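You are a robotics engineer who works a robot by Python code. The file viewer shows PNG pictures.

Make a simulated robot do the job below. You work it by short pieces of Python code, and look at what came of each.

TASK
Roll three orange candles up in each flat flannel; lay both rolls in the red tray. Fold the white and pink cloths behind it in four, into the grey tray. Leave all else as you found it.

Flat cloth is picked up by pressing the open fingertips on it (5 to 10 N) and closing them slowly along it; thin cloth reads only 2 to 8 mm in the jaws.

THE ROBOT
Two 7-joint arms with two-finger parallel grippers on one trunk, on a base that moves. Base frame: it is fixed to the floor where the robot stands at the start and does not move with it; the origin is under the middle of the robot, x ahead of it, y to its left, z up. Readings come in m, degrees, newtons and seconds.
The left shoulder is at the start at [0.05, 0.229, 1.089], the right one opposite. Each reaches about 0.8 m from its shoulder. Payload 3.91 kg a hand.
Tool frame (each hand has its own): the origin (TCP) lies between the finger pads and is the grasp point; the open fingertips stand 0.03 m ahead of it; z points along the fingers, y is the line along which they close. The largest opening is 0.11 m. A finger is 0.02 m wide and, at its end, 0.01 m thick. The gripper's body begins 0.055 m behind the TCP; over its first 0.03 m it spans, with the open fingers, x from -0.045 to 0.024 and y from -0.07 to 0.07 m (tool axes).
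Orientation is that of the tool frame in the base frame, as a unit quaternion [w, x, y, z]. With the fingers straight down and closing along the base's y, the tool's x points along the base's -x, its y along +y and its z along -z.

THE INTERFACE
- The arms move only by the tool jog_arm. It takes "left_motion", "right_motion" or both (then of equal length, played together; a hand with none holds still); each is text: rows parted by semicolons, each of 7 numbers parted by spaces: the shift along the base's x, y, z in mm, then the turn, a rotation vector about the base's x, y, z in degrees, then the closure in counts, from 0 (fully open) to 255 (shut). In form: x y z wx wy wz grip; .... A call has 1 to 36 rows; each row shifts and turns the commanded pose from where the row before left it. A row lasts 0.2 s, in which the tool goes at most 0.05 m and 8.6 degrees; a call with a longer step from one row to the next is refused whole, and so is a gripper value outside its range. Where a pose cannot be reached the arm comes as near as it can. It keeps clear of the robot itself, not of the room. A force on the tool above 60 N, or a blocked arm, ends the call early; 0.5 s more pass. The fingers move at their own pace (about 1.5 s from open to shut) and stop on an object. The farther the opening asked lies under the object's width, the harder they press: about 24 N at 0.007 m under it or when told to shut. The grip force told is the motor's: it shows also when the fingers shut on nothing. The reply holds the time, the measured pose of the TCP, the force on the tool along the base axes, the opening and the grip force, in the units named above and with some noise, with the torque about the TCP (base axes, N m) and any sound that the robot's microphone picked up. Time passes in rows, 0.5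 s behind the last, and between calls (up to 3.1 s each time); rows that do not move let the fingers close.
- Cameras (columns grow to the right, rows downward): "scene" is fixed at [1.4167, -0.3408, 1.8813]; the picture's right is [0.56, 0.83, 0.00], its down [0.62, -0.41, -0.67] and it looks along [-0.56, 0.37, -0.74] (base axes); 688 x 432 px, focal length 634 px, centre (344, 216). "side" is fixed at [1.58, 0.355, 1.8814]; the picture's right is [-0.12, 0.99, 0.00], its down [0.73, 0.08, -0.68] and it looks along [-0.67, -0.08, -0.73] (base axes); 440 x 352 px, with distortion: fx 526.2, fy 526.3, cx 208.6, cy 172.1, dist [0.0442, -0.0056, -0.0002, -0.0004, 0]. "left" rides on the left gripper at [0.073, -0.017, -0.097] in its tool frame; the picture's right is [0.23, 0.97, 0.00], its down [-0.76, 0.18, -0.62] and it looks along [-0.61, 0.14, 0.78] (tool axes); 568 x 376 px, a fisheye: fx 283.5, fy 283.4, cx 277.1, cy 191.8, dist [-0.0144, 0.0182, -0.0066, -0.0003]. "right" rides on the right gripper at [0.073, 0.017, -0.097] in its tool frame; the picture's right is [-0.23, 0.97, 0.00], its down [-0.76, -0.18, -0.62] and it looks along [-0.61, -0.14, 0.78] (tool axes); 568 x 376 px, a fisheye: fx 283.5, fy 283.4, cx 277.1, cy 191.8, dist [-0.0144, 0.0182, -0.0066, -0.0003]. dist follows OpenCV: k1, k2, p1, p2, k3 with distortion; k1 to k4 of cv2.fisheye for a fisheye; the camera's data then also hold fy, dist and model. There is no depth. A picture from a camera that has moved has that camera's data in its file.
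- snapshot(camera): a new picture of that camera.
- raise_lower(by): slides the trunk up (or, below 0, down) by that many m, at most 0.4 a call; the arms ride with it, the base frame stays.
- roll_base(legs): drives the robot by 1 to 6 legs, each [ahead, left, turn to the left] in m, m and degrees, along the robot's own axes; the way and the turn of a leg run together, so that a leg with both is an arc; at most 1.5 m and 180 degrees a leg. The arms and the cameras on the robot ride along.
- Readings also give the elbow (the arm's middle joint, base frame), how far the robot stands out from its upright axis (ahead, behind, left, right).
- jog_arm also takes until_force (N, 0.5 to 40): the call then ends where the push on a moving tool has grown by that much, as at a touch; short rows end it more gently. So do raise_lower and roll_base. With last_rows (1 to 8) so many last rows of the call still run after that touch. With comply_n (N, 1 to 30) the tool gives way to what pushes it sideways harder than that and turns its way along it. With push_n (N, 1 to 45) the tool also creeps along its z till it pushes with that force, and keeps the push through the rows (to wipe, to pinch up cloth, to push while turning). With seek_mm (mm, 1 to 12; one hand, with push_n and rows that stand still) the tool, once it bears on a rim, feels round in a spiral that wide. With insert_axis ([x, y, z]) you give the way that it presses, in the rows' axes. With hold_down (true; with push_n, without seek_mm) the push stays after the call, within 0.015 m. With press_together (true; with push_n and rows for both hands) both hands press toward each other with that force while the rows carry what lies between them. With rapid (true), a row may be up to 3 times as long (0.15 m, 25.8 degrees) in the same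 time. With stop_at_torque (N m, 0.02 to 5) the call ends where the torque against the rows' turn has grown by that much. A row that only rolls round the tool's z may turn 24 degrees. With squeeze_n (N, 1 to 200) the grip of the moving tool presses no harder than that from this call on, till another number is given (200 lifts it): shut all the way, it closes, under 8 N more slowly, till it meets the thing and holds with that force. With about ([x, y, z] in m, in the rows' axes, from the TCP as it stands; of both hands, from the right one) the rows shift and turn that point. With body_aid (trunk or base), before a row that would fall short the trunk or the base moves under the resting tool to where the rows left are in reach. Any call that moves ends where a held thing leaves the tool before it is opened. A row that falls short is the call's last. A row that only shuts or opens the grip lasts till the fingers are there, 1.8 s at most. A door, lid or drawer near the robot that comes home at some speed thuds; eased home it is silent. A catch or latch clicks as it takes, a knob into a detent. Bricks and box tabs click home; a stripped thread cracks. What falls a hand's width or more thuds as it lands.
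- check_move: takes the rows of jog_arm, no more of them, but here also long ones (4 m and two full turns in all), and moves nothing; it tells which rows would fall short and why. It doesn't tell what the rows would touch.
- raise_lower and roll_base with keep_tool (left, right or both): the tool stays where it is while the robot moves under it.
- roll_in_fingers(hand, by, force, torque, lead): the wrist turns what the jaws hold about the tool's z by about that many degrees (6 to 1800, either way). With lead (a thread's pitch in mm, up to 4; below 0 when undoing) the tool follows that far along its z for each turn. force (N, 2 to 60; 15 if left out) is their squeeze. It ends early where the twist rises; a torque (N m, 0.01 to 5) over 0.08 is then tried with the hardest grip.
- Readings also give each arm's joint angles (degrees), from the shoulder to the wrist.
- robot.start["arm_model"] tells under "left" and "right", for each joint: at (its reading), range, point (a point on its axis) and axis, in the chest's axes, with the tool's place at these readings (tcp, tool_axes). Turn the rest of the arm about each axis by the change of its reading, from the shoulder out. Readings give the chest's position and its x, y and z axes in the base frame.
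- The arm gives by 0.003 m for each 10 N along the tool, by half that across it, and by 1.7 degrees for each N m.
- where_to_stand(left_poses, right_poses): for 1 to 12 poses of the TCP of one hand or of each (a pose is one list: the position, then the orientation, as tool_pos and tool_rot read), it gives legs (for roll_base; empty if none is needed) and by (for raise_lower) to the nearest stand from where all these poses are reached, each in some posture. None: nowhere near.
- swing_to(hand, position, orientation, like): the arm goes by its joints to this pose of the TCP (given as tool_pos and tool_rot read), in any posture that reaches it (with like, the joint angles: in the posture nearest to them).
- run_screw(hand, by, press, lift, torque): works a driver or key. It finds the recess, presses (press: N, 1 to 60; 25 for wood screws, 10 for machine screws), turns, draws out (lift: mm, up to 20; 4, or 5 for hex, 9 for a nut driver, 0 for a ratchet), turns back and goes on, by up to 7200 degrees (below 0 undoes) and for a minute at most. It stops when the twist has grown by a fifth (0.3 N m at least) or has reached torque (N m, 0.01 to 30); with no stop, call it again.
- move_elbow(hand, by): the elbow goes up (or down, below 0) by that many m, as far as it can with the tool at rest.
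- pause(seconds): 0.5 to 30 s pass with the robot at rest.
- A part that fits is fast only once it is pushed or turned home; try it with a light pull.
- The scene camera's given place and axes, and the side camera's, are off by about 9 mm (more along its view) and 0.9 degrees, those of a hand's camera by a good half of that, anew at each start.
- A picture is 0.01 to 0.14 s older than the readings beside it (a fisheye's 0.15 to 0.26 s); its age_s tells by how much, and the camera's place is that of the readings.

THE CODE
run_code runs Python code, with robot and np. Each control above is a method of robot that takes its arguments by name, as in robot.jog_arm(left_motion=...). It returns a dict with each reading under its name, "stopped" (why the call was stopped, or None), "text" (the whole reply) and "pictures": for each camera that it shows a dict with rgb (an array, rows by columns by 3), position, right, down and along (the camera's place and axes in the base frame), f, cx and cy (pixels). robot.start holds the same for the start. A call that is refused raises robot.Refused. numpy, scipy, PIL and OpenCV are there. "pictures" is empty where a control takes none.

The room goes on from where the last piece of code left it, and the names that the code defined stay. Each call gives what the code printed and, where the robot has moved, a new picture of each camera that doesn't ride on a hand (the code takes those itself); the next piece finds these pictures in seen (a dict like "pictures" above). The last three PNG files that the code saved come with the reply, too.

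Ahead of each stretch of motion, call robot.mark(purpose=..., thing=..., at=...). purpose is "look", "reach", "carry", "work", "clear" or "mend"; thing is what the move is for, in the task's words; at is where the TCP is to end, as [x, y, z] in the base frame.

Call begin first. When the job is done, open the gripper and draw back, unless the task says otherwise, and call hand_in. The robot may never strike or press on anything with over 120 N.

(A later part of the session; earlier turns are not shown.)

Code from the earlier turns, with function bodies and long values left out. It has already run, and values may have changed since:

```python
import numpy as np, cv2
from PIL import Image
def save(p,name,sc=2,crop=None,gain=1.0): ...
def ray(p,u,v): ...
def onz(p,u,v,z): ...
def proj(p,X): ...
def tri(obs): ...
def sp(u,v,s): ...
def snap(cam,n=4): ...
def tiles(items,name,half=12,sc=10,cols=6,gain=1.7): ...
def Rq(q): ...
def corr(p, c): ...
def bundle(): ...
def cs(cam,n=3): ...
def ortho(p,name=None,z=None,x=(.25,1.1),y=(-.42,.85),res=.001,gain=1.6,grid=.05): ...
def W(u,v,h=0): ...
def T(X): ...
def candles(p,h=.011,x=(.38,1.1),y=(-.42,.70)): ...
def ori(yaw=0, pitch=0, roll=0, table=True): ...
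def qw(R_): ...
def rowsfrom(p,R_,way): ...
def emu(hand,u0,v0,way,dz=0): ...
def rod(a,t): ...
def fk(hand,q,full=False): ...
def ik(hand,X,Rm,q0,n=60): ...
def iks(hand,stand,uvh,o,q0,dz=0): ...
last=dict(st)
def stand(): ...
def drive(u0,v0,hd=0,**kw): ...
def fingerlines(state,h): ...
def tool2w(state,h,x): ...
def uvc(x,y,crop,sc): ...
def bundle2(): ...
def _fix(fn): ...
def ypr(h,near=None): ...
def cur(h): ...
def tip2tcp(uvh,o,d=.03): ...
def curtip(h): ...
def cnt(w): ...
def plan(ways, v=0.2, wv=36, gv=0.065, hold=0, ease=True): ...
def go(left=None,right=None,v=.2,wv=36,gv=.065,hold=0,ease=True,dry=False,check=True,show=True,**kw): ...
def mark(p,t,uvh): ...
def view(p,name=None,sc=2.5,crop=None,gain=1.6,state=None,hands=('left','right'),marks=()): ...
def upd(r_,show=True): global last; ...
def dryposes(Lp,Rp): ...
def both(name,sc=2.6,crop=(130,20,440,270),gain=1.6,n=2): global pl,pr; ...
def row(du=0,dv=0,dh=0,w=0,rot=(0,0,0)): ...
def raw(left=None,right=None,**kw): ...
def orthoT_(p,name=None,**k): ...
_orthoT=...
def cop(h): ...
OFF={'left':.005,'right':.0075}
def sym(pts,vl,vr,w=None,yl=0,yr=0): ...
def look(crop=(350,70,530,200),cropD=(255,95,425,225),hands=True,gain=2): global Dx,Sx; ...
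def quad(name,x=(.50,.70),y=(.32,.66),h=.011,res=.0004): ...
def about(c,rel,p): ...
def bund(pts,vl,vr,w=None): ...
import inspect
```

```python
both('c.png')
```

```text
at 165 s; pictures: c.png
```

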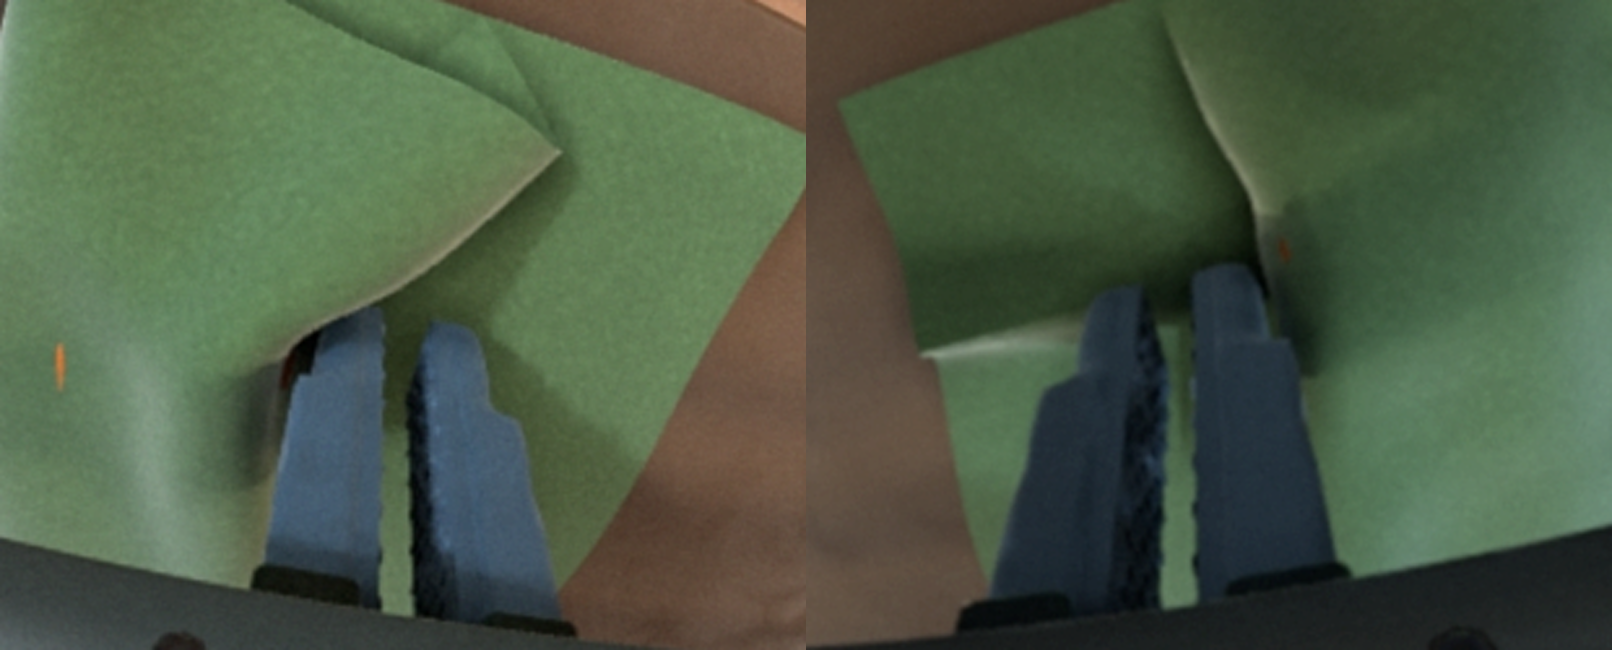

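```python
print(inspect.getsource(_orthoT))
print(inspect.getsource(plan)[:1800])
quad('c.png',x=(.46,.70),y=(.32,.66),h=.004,res=.00045)
print(last['left_force'],last['right_force'],last['left_ft_torque'],last['right_ft_torque'])
```

```text
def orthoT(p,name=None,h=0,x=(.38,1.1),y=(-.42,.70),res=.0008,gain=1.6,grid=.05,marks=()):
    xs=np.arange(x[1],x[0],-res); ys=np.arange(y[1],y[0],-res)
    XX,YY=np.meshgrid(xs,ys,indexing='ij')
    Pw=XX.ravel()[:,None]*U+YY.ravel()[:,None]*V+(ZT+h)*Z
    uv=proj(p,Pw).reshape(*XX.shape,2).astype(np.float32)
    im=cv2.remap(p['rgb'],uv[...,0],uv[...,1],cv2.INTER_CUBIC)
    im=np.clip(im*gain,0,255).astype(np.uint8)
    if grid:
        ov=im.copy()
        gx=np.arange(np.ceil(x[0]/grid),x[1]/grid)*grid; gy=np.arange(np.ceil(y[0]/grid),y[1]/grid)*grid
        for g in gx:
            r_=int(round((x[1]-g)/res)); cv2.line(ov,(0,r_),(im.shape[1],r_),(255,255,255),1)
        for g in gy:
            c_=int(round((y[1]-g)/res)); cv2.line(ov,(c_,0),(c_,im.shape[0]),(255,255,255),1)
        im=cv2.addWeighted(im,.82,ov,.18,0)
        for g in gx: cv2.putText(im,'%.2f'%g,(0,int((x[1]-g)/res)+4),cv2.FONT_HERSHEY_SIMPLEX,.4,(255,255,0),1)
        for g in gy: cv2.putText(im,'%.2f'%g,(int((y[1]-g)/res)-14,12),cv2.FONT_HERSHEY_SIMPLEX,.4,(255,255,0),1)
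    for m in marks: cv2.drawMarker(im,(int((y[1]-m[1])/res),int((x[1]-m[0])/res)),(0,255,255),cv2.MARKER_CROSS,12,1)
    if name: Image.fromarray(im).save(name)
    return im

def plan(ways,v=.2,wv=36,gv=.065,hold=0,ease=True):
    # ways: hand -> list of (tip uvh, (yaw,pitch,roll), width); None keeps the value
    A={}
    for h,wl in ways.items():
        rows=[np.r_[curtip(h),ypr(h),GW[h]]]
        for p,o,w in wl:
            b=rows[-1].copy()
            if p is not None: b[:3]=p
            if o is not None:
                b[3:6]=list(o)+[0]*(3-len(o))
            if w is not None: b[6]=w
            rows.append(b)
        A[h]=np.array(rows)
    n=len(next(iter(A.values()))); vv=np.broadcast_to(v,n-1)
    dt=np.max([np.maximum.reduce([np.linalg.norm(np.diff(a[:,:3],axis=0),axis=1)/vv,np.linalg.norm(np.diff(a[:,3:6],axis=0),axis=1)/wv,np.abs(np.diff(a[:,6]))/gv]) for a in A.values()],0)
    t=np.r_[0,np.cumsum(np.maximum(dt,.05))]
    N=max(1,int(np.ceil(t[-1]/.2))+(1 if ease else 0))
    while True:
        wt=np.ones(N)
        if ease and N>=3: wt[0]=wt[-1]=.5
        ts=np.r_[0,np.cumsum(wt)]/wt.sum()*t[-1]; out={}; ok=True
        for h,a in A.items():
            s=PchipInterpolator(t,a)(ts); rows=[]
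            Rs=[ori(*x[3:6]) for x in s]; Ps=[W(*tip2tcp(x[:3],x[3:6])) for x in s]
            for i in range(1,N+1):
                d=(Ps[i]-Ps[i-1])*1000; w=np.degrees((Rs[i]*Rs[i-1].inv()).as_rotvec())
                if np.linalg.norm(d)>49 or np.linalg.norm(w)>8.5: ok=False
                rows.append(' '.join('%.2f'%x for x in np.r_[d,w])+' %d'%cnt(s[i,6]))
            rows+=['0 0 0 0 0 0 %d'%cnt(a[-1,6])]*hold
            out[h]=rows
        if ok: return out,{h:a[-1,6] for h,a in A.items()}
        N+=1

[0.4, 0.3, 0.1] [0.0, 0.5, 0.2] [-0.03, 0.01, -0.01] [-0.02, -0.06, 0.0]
at 165 s; pictures: c.png
```

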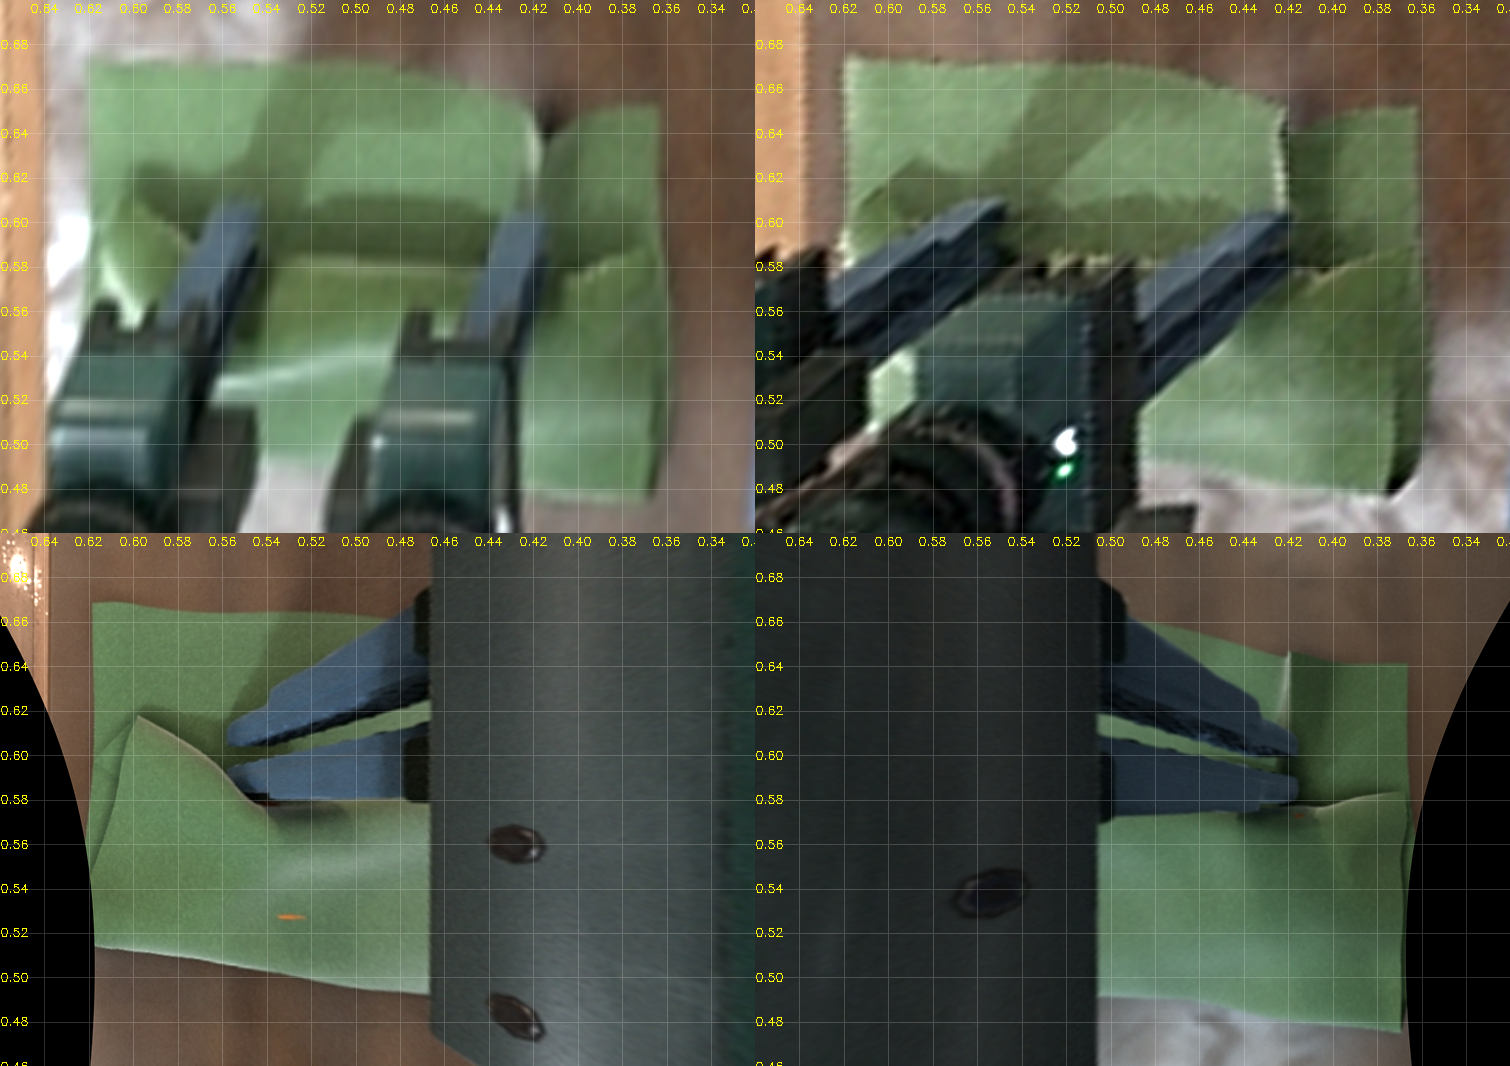

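```python
def spread(h,un,v,w,dh=0,cl=.006):
    p=np.degrees(np.arcsin(cl/(w+.008)))
    return ((un+(w/2+.010)*np.cos(np.radians(p)),v,OFF[h]+(w/2+.008)*np.sin(np.radians(p))+dh),(-90 if h=='left' else 90,p,0),w)
mark('work','green flannel',(.62,.495,.008))
go(left=[spread('left',.587,.550,.014,.003,.003),spread('left',.587,.552,.02,.002),spread('left',.585,.552,.02,.0005)],
   right=[spread('right',.584,.428,.014,.011,.003),spread('right',.584,.442,.02,.007),spread('right',.581,.442,.02,.0005)],v=.06)
print([np.round(x[0],4) for x in [spread('left',.585,.552,w) for w in (.02,.03,.04,.05,.06)]])
look()
```

```text
t=166.2 stopped=
  l tip=[0.6041 0.5526 0.0089] o=[-90.  12.  -0.] F=[0.1 0.1 0.6] w=0.0193 gf=0.0
  r tip=[0.6011 0.4425 0.0116] o=[90. 12. -0.] F=[-0.4  0.6  1.4] w=0.0197 gf=0.1
   stops so far : 1
[array([0.6045, 0.552 , 0.0089]), array([0.6097, 0.552 , 0.0086]), array([0.6148, 0.552 , 0.0085]), array([0.6198, 0.552 , 0.0084]), array([0.6248, 0.552 , 0.0084])]
at 166 s; pictures: scene, side, a.png, b.png
```

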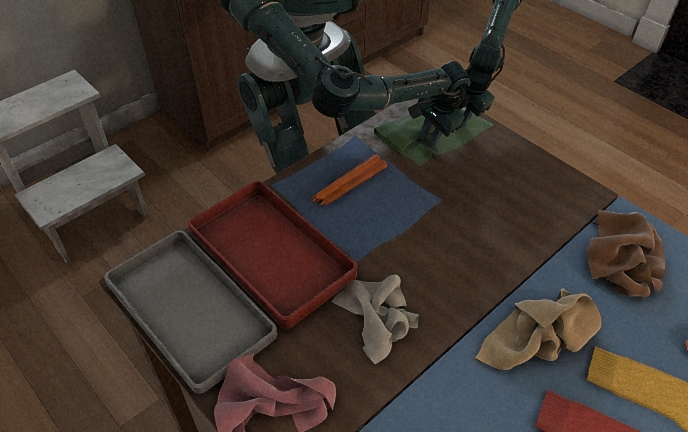

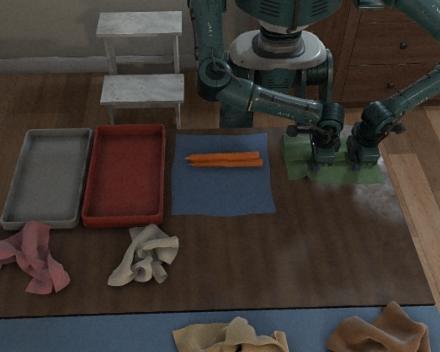

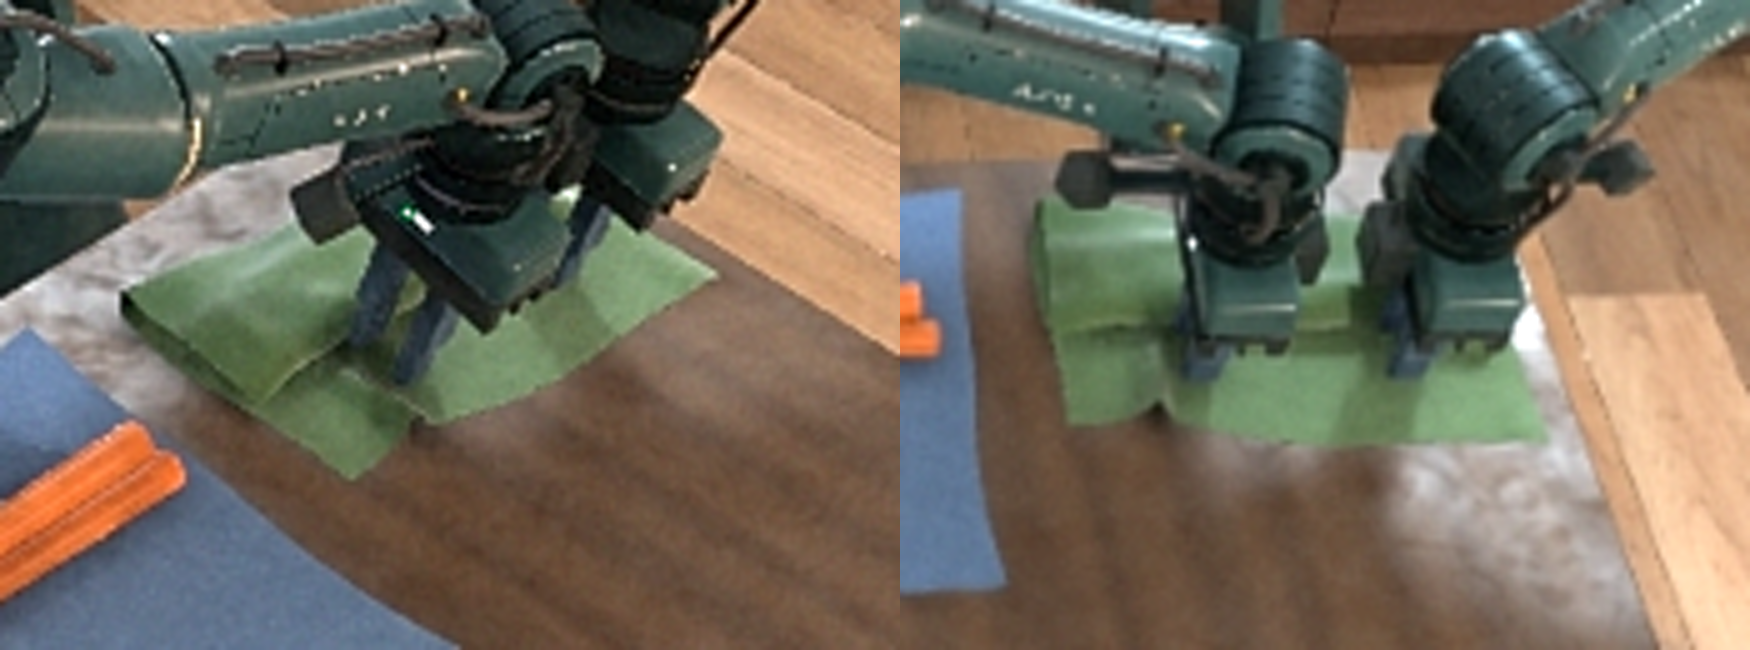

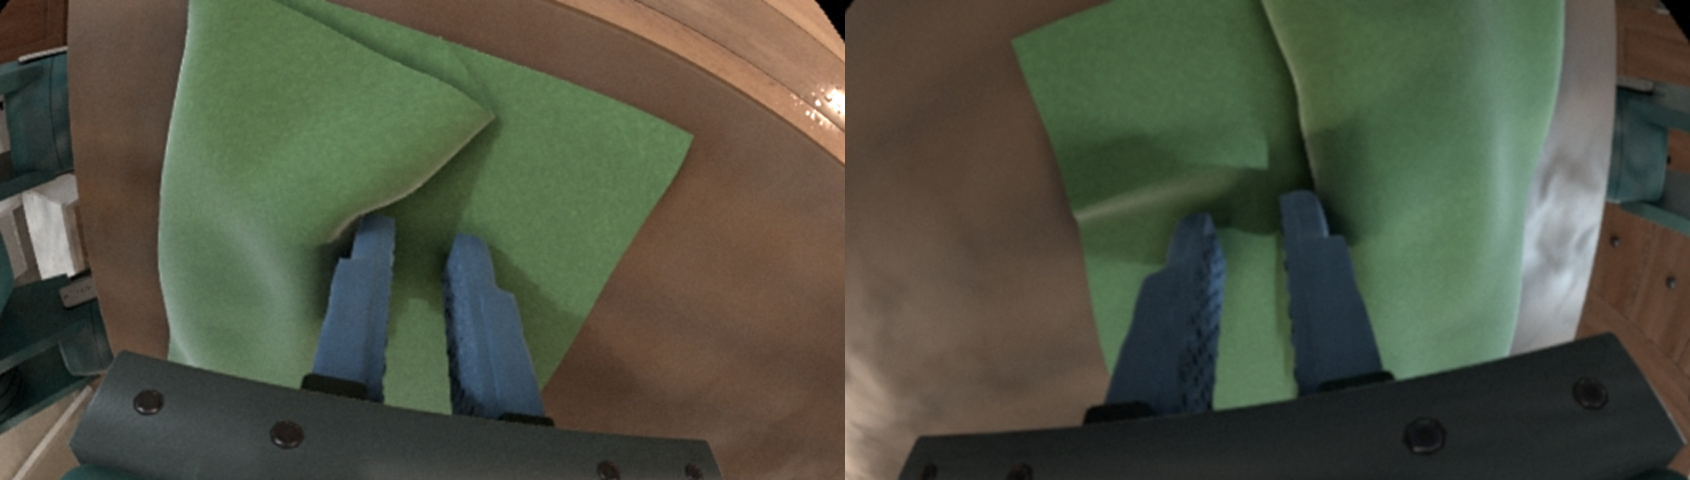

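```python
wl=[spread('left',.585,.552,.02)[:2]+(.02,)]; 
def seq(h,un,v,ws):
    c=curtip(h); o=spread(h,un,v,.02)[0]; off=c-np.array(o)
    return [(np.array(spread(h,un,v,w)[0])+off,spread(h,un,v,w)[1],w) for w in ws]
rows,gw=plan({'left':seq('left',.585,.552,np.linspace(.02,.048,5)[1:]),'right':seq('right',.581,.442,np.linspace(.02,.06,5)[1:])},gv=.025,ease=False)
pre=['0 0 0 0 0 0 %d'%cnt(.02)]*3
r=raw(left=pre+rows['left'],right=pre+rows['right'],push_n=6)
look()
```

```text
t=168.9 stopped=
  l tip=[0.617  0.5514 0.0083] o=[-90.   6.   0.] F=[-1.8  0.4  5.9] w=0.0470 gf=0.0
  r tip=[0.6194 0.443  0.0104] o=[90.  5. -0.] F=[-2.5 -0.2  5.9] w=0.0594 gf=0.1
   stops so far : 1
at 169 s; pictures: scene, side, a.png, b.png
```

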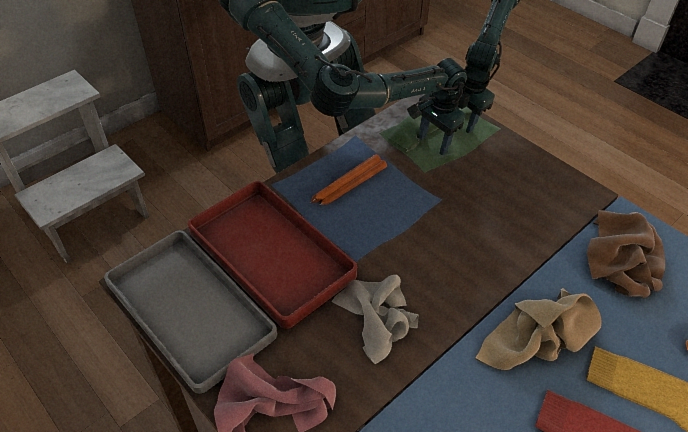

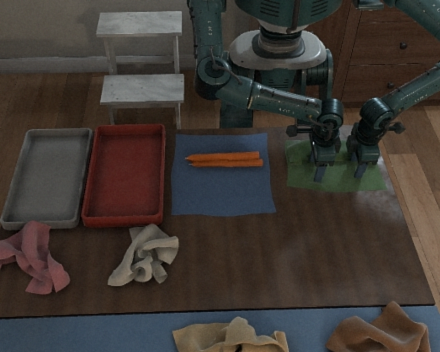

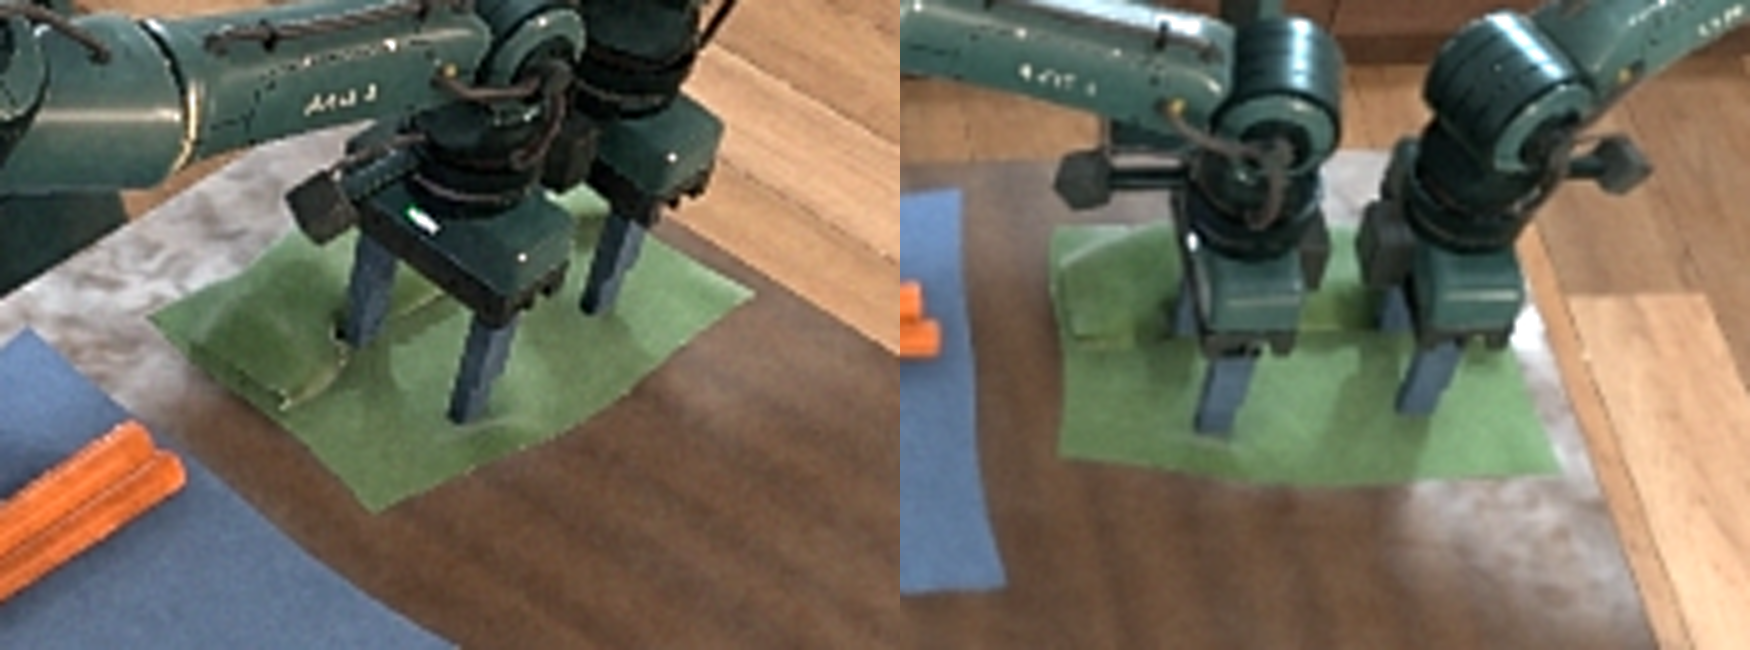

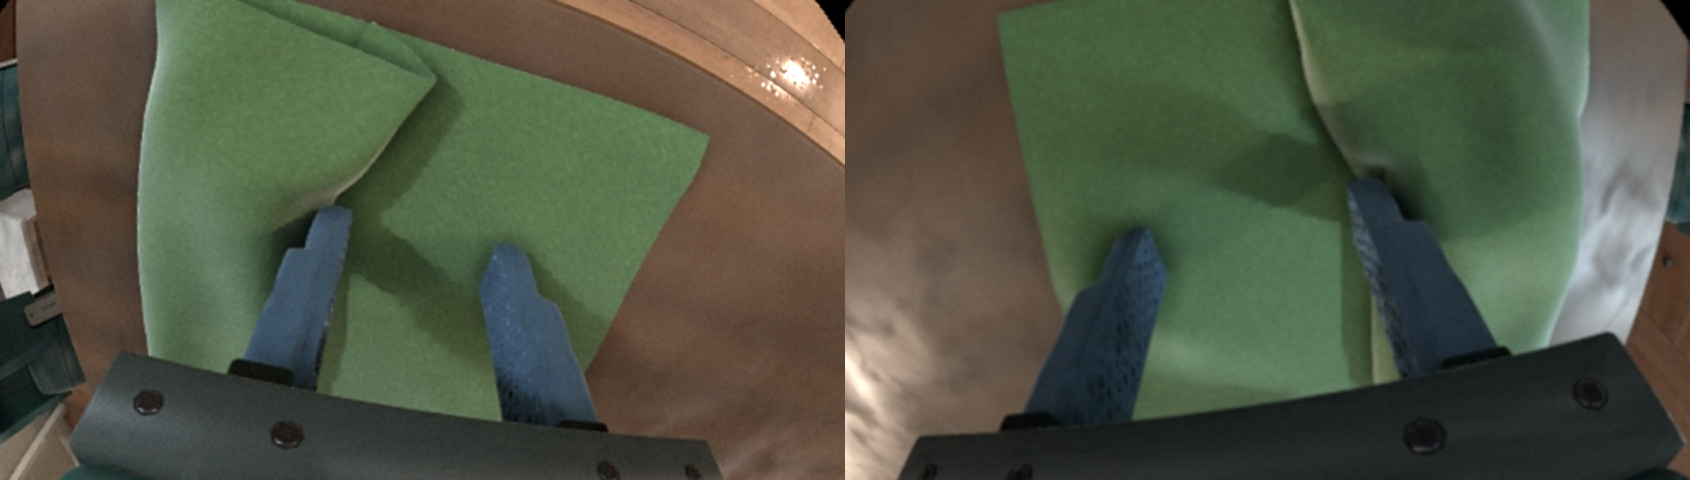

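```python
quad('c.png',x=(.47,.73),y=(.32,.66),h=.004,res=.00045)
a=view(cs('right',3),sc=2,gain=1.8);b=view(cs('left',3),sc=2,gain=1.8)
Image.fromarray(np.vstack([b,a])).save('b.png')
```

```text
at 169 s; pictures: c.png, b.png
```

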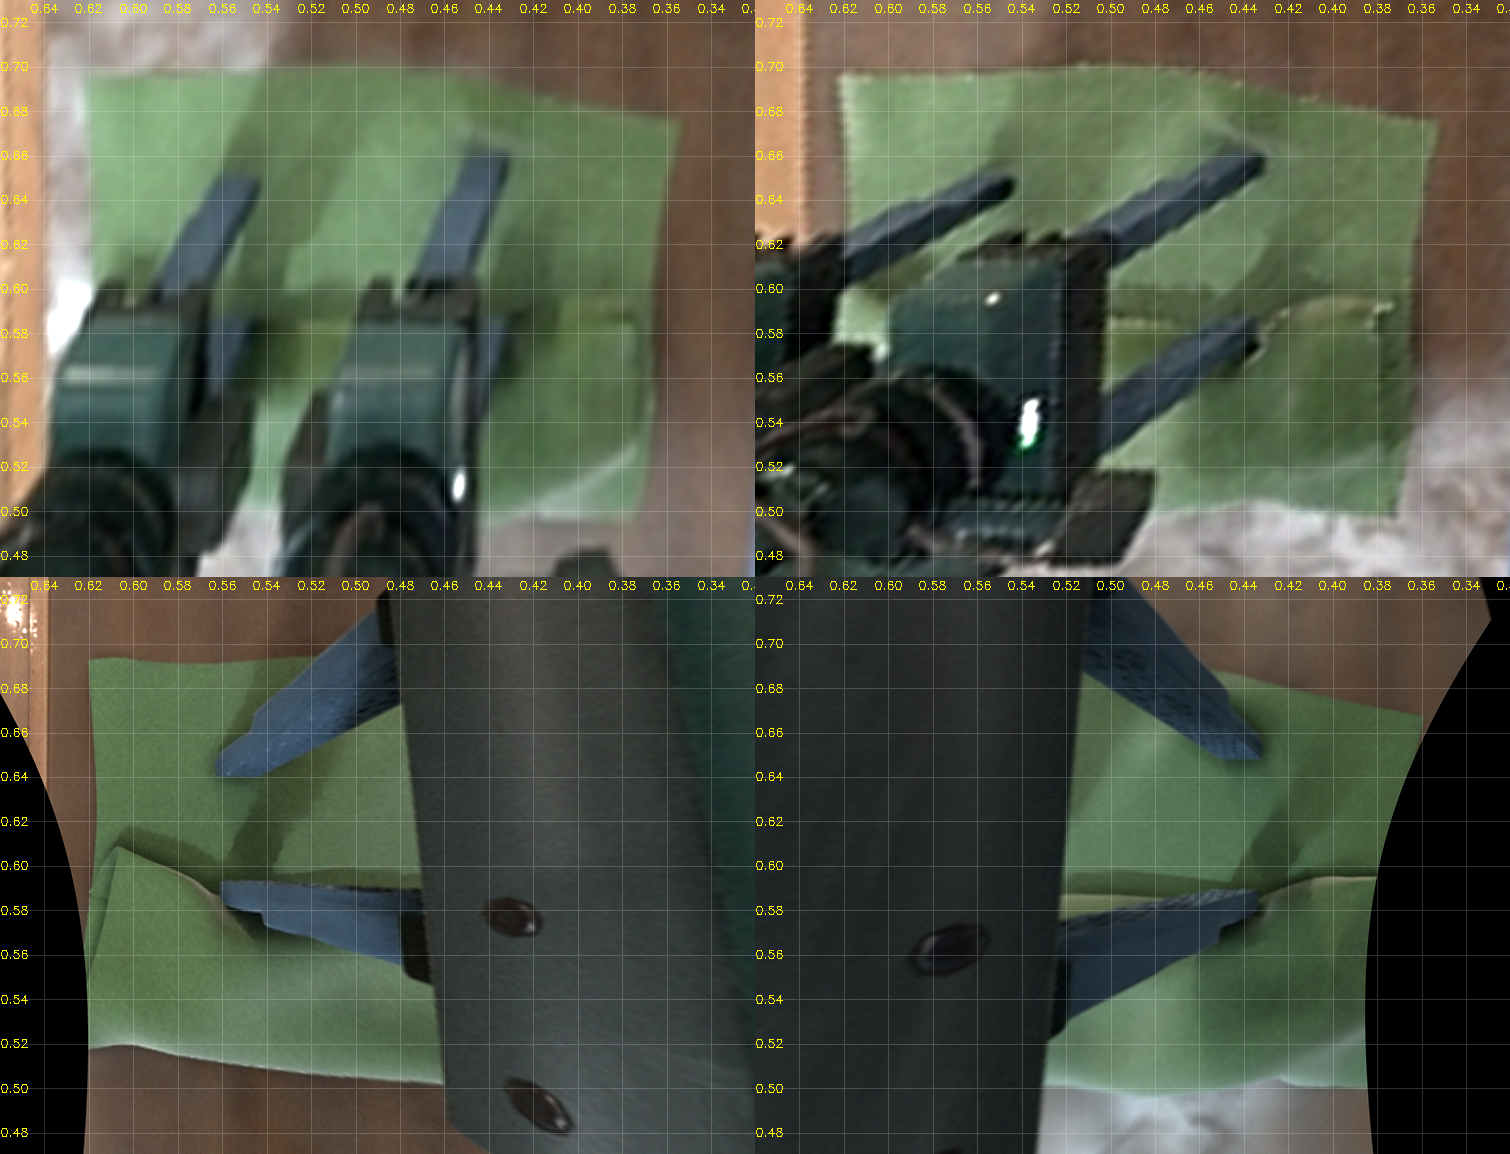

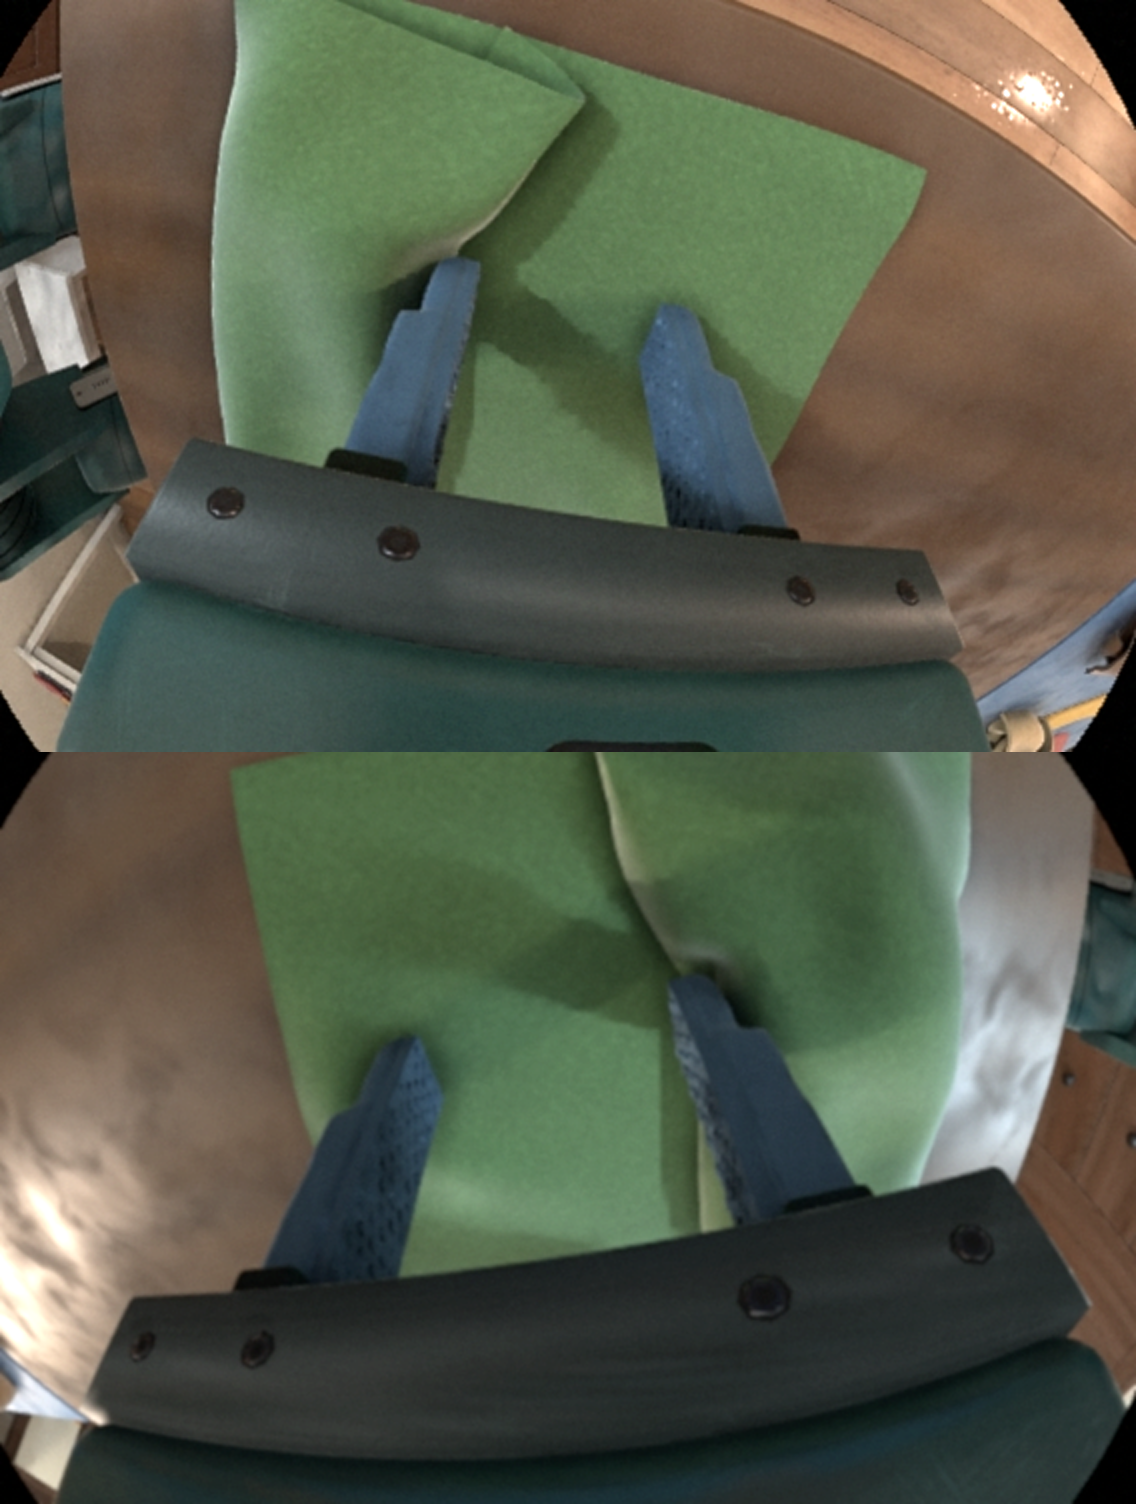

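```python
def seq(h,w0,ws):
    c=curtip(h); o=spread(h,0,0,w0)[0]; off=c-np.array(o)
    return [(np.array(spread(h,0,0,w)[0])+off,spread(h,0,0,w)[1],w) for w in ws]
rows,gw=plan({'left':seq('left',.048,np.linspace(.048,.06,3)[1:]),'right':seq('right',.06,np.linspace(.06,.082,3)[1:])},gv=.025,ease=False)
r=raw(left=rows['left'],right=rows['right'],push_n=6)
look()
quad('c.png',x=(.47,.73),y=(.32,.66),h=.004,res=.00045)
```

```text
t=170.6 stopped=
  l tip=[0.6232 0.5514 0.008 ] o=[-90.   5.  -0.] F=[-1.5 -0.2  6.4] w=0.0596 gf=0.1
  r tip=[0.6304 0.4432 0.0101] o=[90.  4.  0.] F=[-2.9  0.2  5.8] w=0.0813 gf=0.0
   stops so far : 1
at 171 s; pictures: scene, side, a.png, b.png, c.png
```

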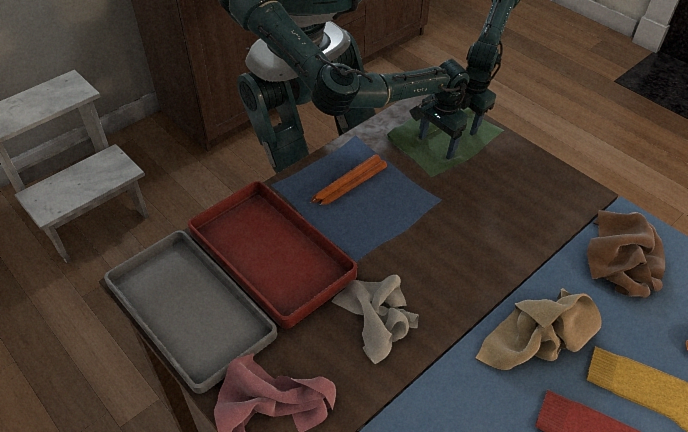

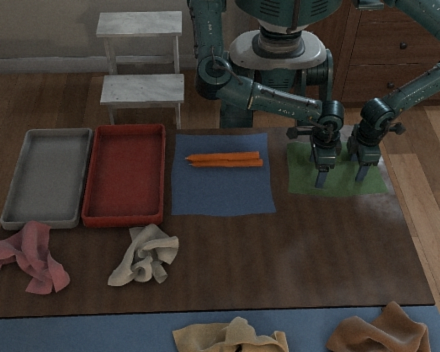

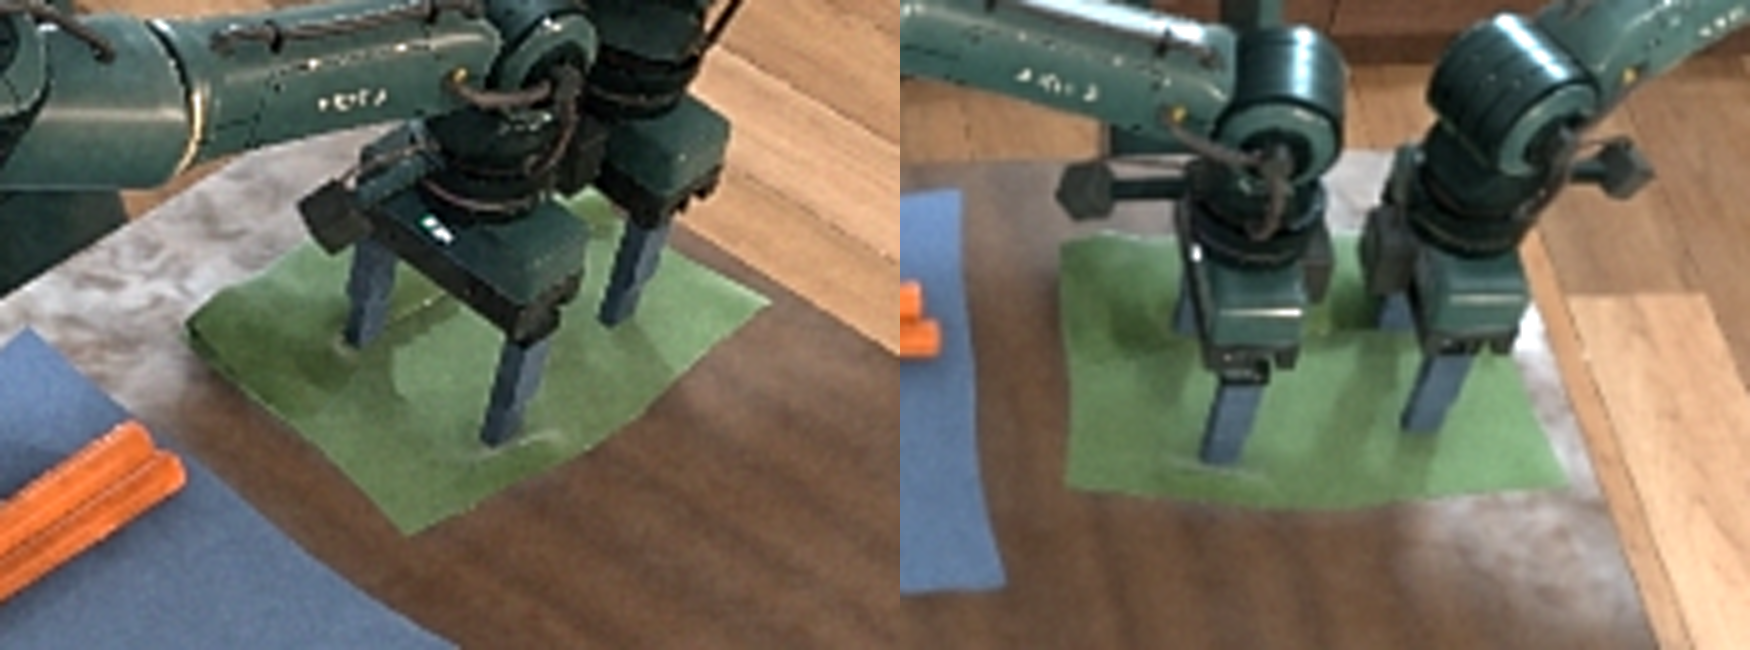

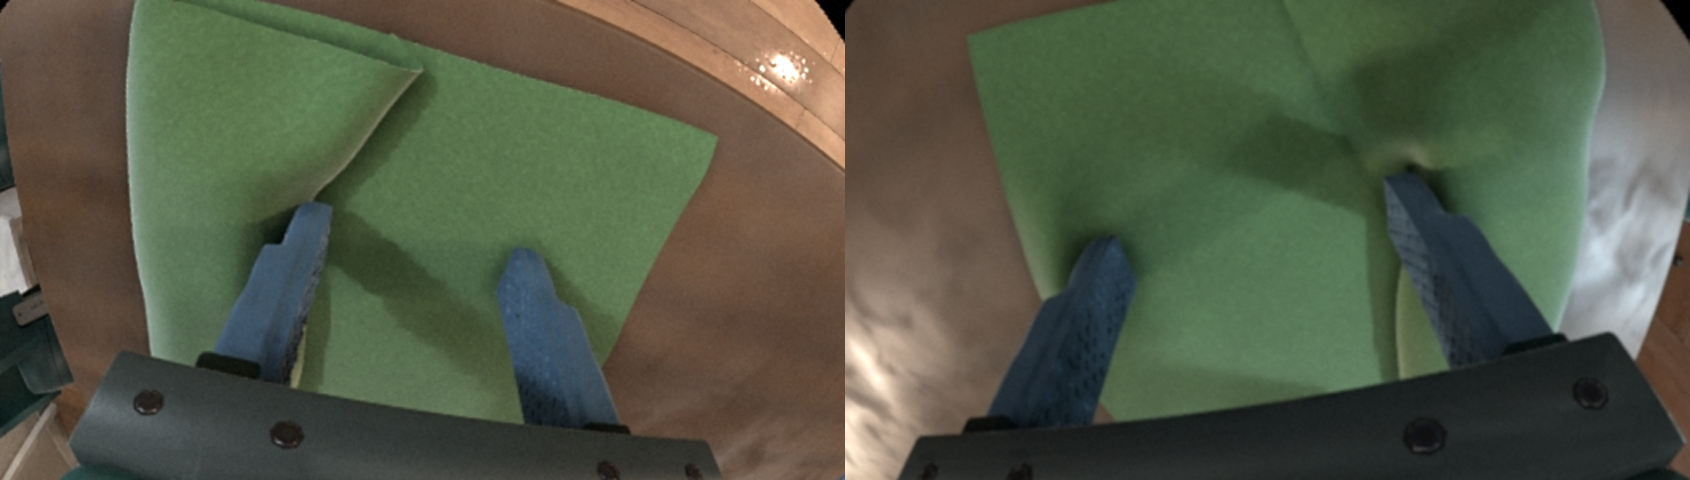

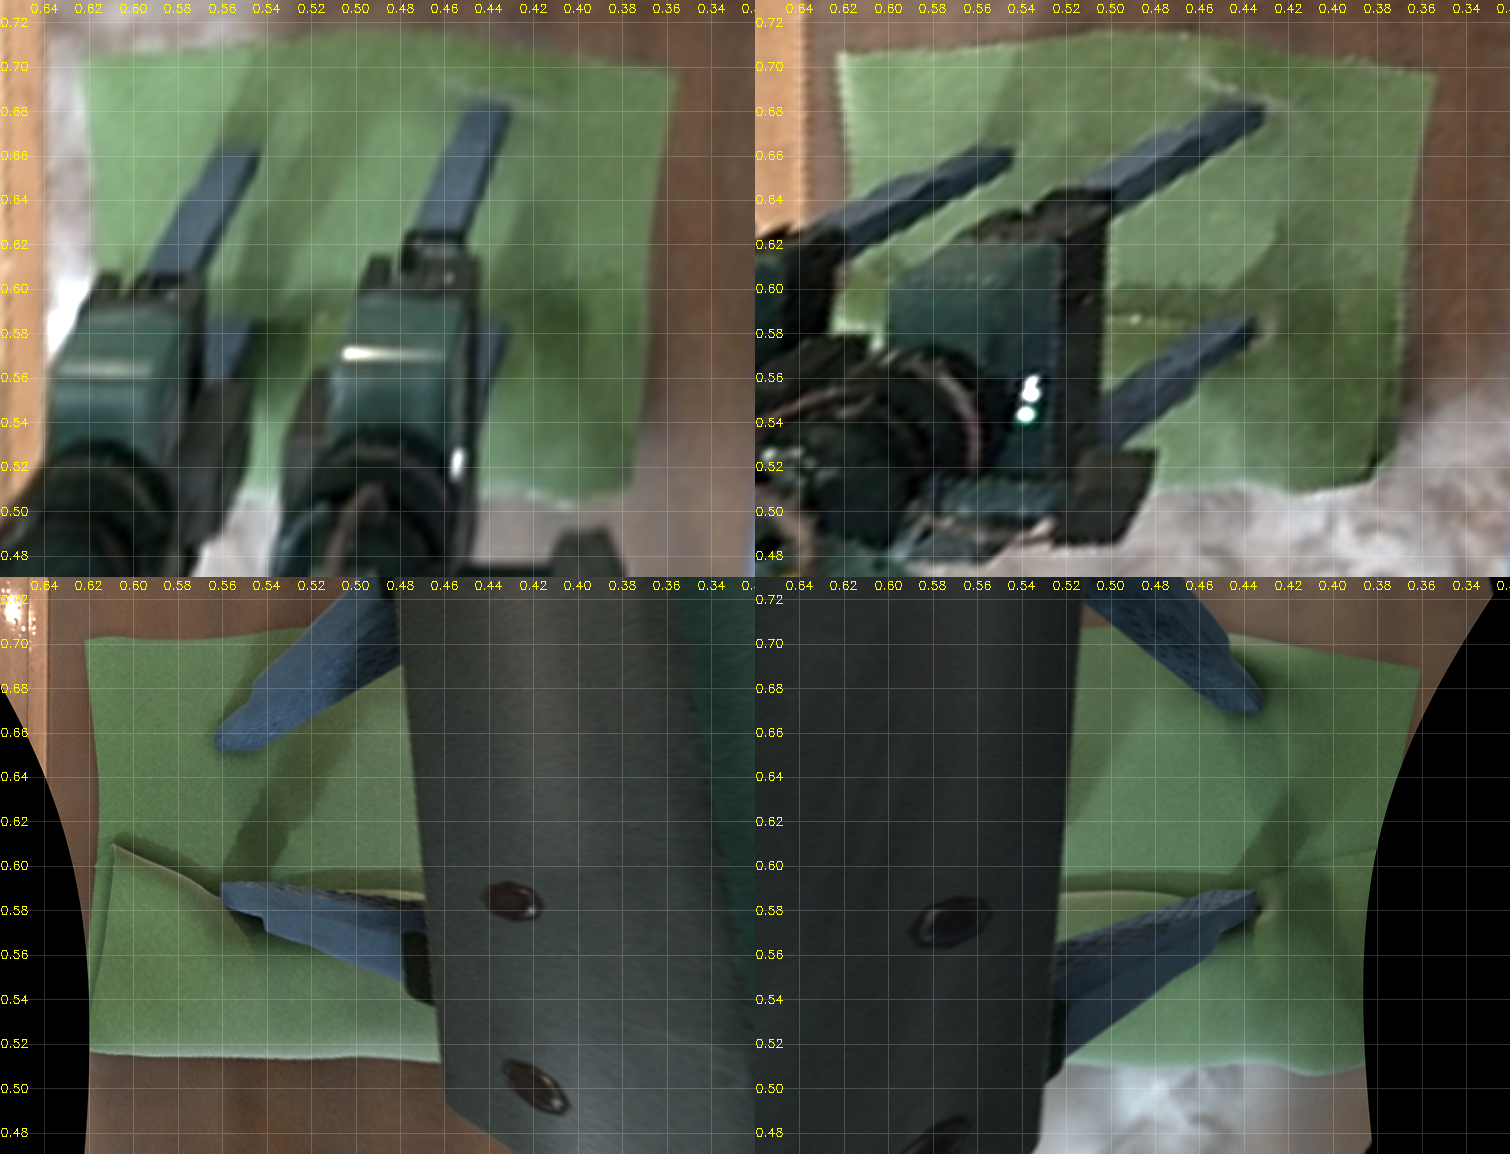

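```python
L=[((.6245,.5514,.012),(-90,5,0),.06),((.645,.566,.028),(-80,8,0),.056),((.68,.595,.04),(-40,16,0),.052),((.689,.588,.022),(0,25,0),.052)]
R_=[((.6315,.4432,.014),(90,4,0),.082),((.648,.42,.030),(80,8,0),.07),((.675,.385,.042),(40,16,0),.056),((.677,.394,.0245),(0,25,.8),.052)]
go(left=L,right=R_,v=.12,wv=40,dry=True)
print(dryposes([(L[1][0],L[1][1]),(L[2][0],L[2][1]),(L[3][0],L[3][1]),((.62,.562,.09),(0,-5,0)),((.55,.562,.07),(0,-30,0)),((.505,.562,.035),(0,-38,0))],
               [(R_[1][0],R_[1][1]),(R_[2][0],R_[2][1]),(R_[3][0],R_[3][1]),((.62,.418,.09),(0,-5,0)),((.55,.418,.07),(0,-30,0)),((.505,.418,.035),(0,-38,0))]))
```

```text
14 rows: every row is in reach
left hand would fall short: row 5, 6 (row 5: joint 4 at its end (1 is at the shoulder); short by 0.011 m and 3.0 degrees; the last pose is in reach with the trunk moved by 0.05 m; with body_aid the robot looks for a place from which the rows are in reach)
right hand would fall short: row 6 (row 6: the arm would meet the robot's body; short by 0.012 m and 1.0 degrees; another posture of the arm reaches the last pose; with body_aid the robot looks for a place from which the rows are in reach)
at 171 s; pictures: scene, side
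```

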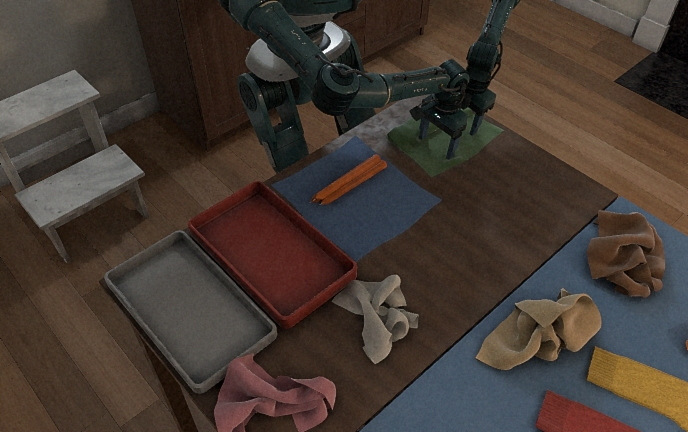

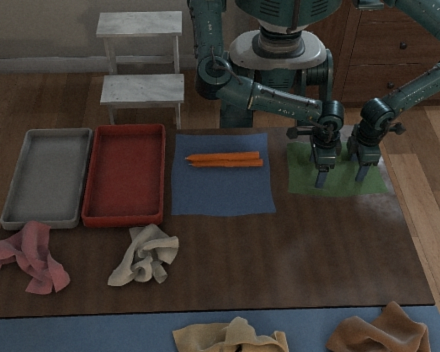

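```python
for p0,p1,ue in ((33,-20,.50),(33,-25,.50),(33,-28,.51),(33,-30,.52)):
    print(p0,p1,ue,dryposes([(L[1][0],L[1][1]),(L[2][0],L[2][1]),(L[3][0],(0,p0,0)),((.62,.562,.09),(0,5,0)),((.55,.562,.07),(0,-15,0)),((ue,.562,.035),(0,p1,0))],
               [(R_[1][0],R_[1][1]),(R_[2][0],R_[2][1]),(R_[3][0],(0,p0,0)),((.62,.418,.09),(0,5,0)),((.55,.418,.07),(0,-15,0)),((ue,.418,.035),(0,p1,0))]))
print(last['left_joints'] if 'left_joints' in last else [k for k in last])
```

```text
33 -20 0.5 left hand would fall short: row 6 (row 6: joint 4 at its end (1 is at the shoulder); short by 0.022 m and 2.0 degrees; the last pose is in reach with the trunk moved by 0.05 m; with body_aid the robot looks for a place from which the rows are in reach)
33 -25 0.5 left hand would fall short: row 6 (row 6: joint 4 at its end (1 is at the shoulder); short by 0.034 m and 5.0 degrees; the last pose is in reach with the trunk moved by 0.05 m; with body_aid the robot looks for a place from which the rows are in reach)
33 -28 0.51 left hand would fall short: row 6 (row 6: joint 4 at its end (1 is at the shoulder); short by 0.03 m and 7.0 degrees; the last pose is in reach with the trunk moved by 0.05 m; with body_aid the robot looks for a place from which the rows are in reach)
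33 -30 0.52 left hand would fall short: row 6 (row 6: joint 4 at its end (1 is at the shoulder); short by 0.018 m and 5.0 degrees; the last pose is in reach with the trunk moved by 0.05 m; with body_aid the robot looks for a place from which the rows are in reach)
['stopped', 'text', 'time_s', 'left_tool_pos', 'left_tool_rot', 'left_force', 'left_ft_torque', 'left_grip_width', 'left_gripper_force', 'left_joint angles', 'left_elbow', 'right_tool_pos', 'right_tool_rot', 'right_force', 'right_ft_torque', 'right_grip_width', 'right_gripper_force', 'right_joint angles', 'right_elbow', 'trunk travel left (down, up)', 'robot x, y, heading', 'stands out', 'chest position', 'chest axes', 'pictures', 'arm_model', "right joints allow a turn about the tool's z of", 'stopped in row 7 (right hand)', 'left_mean force', 'right_mean force', 'stopped in row 5 (right hand)', "left joints allow a turn about the tool's z of", 'stopped in row 10 (right hand)', 'stopped in row 8 (left hand)', 'stopped in row 6 (left hand)', 'stops so far', 'stopped in leg 1']
at 171 s; pictures: scene, side
```

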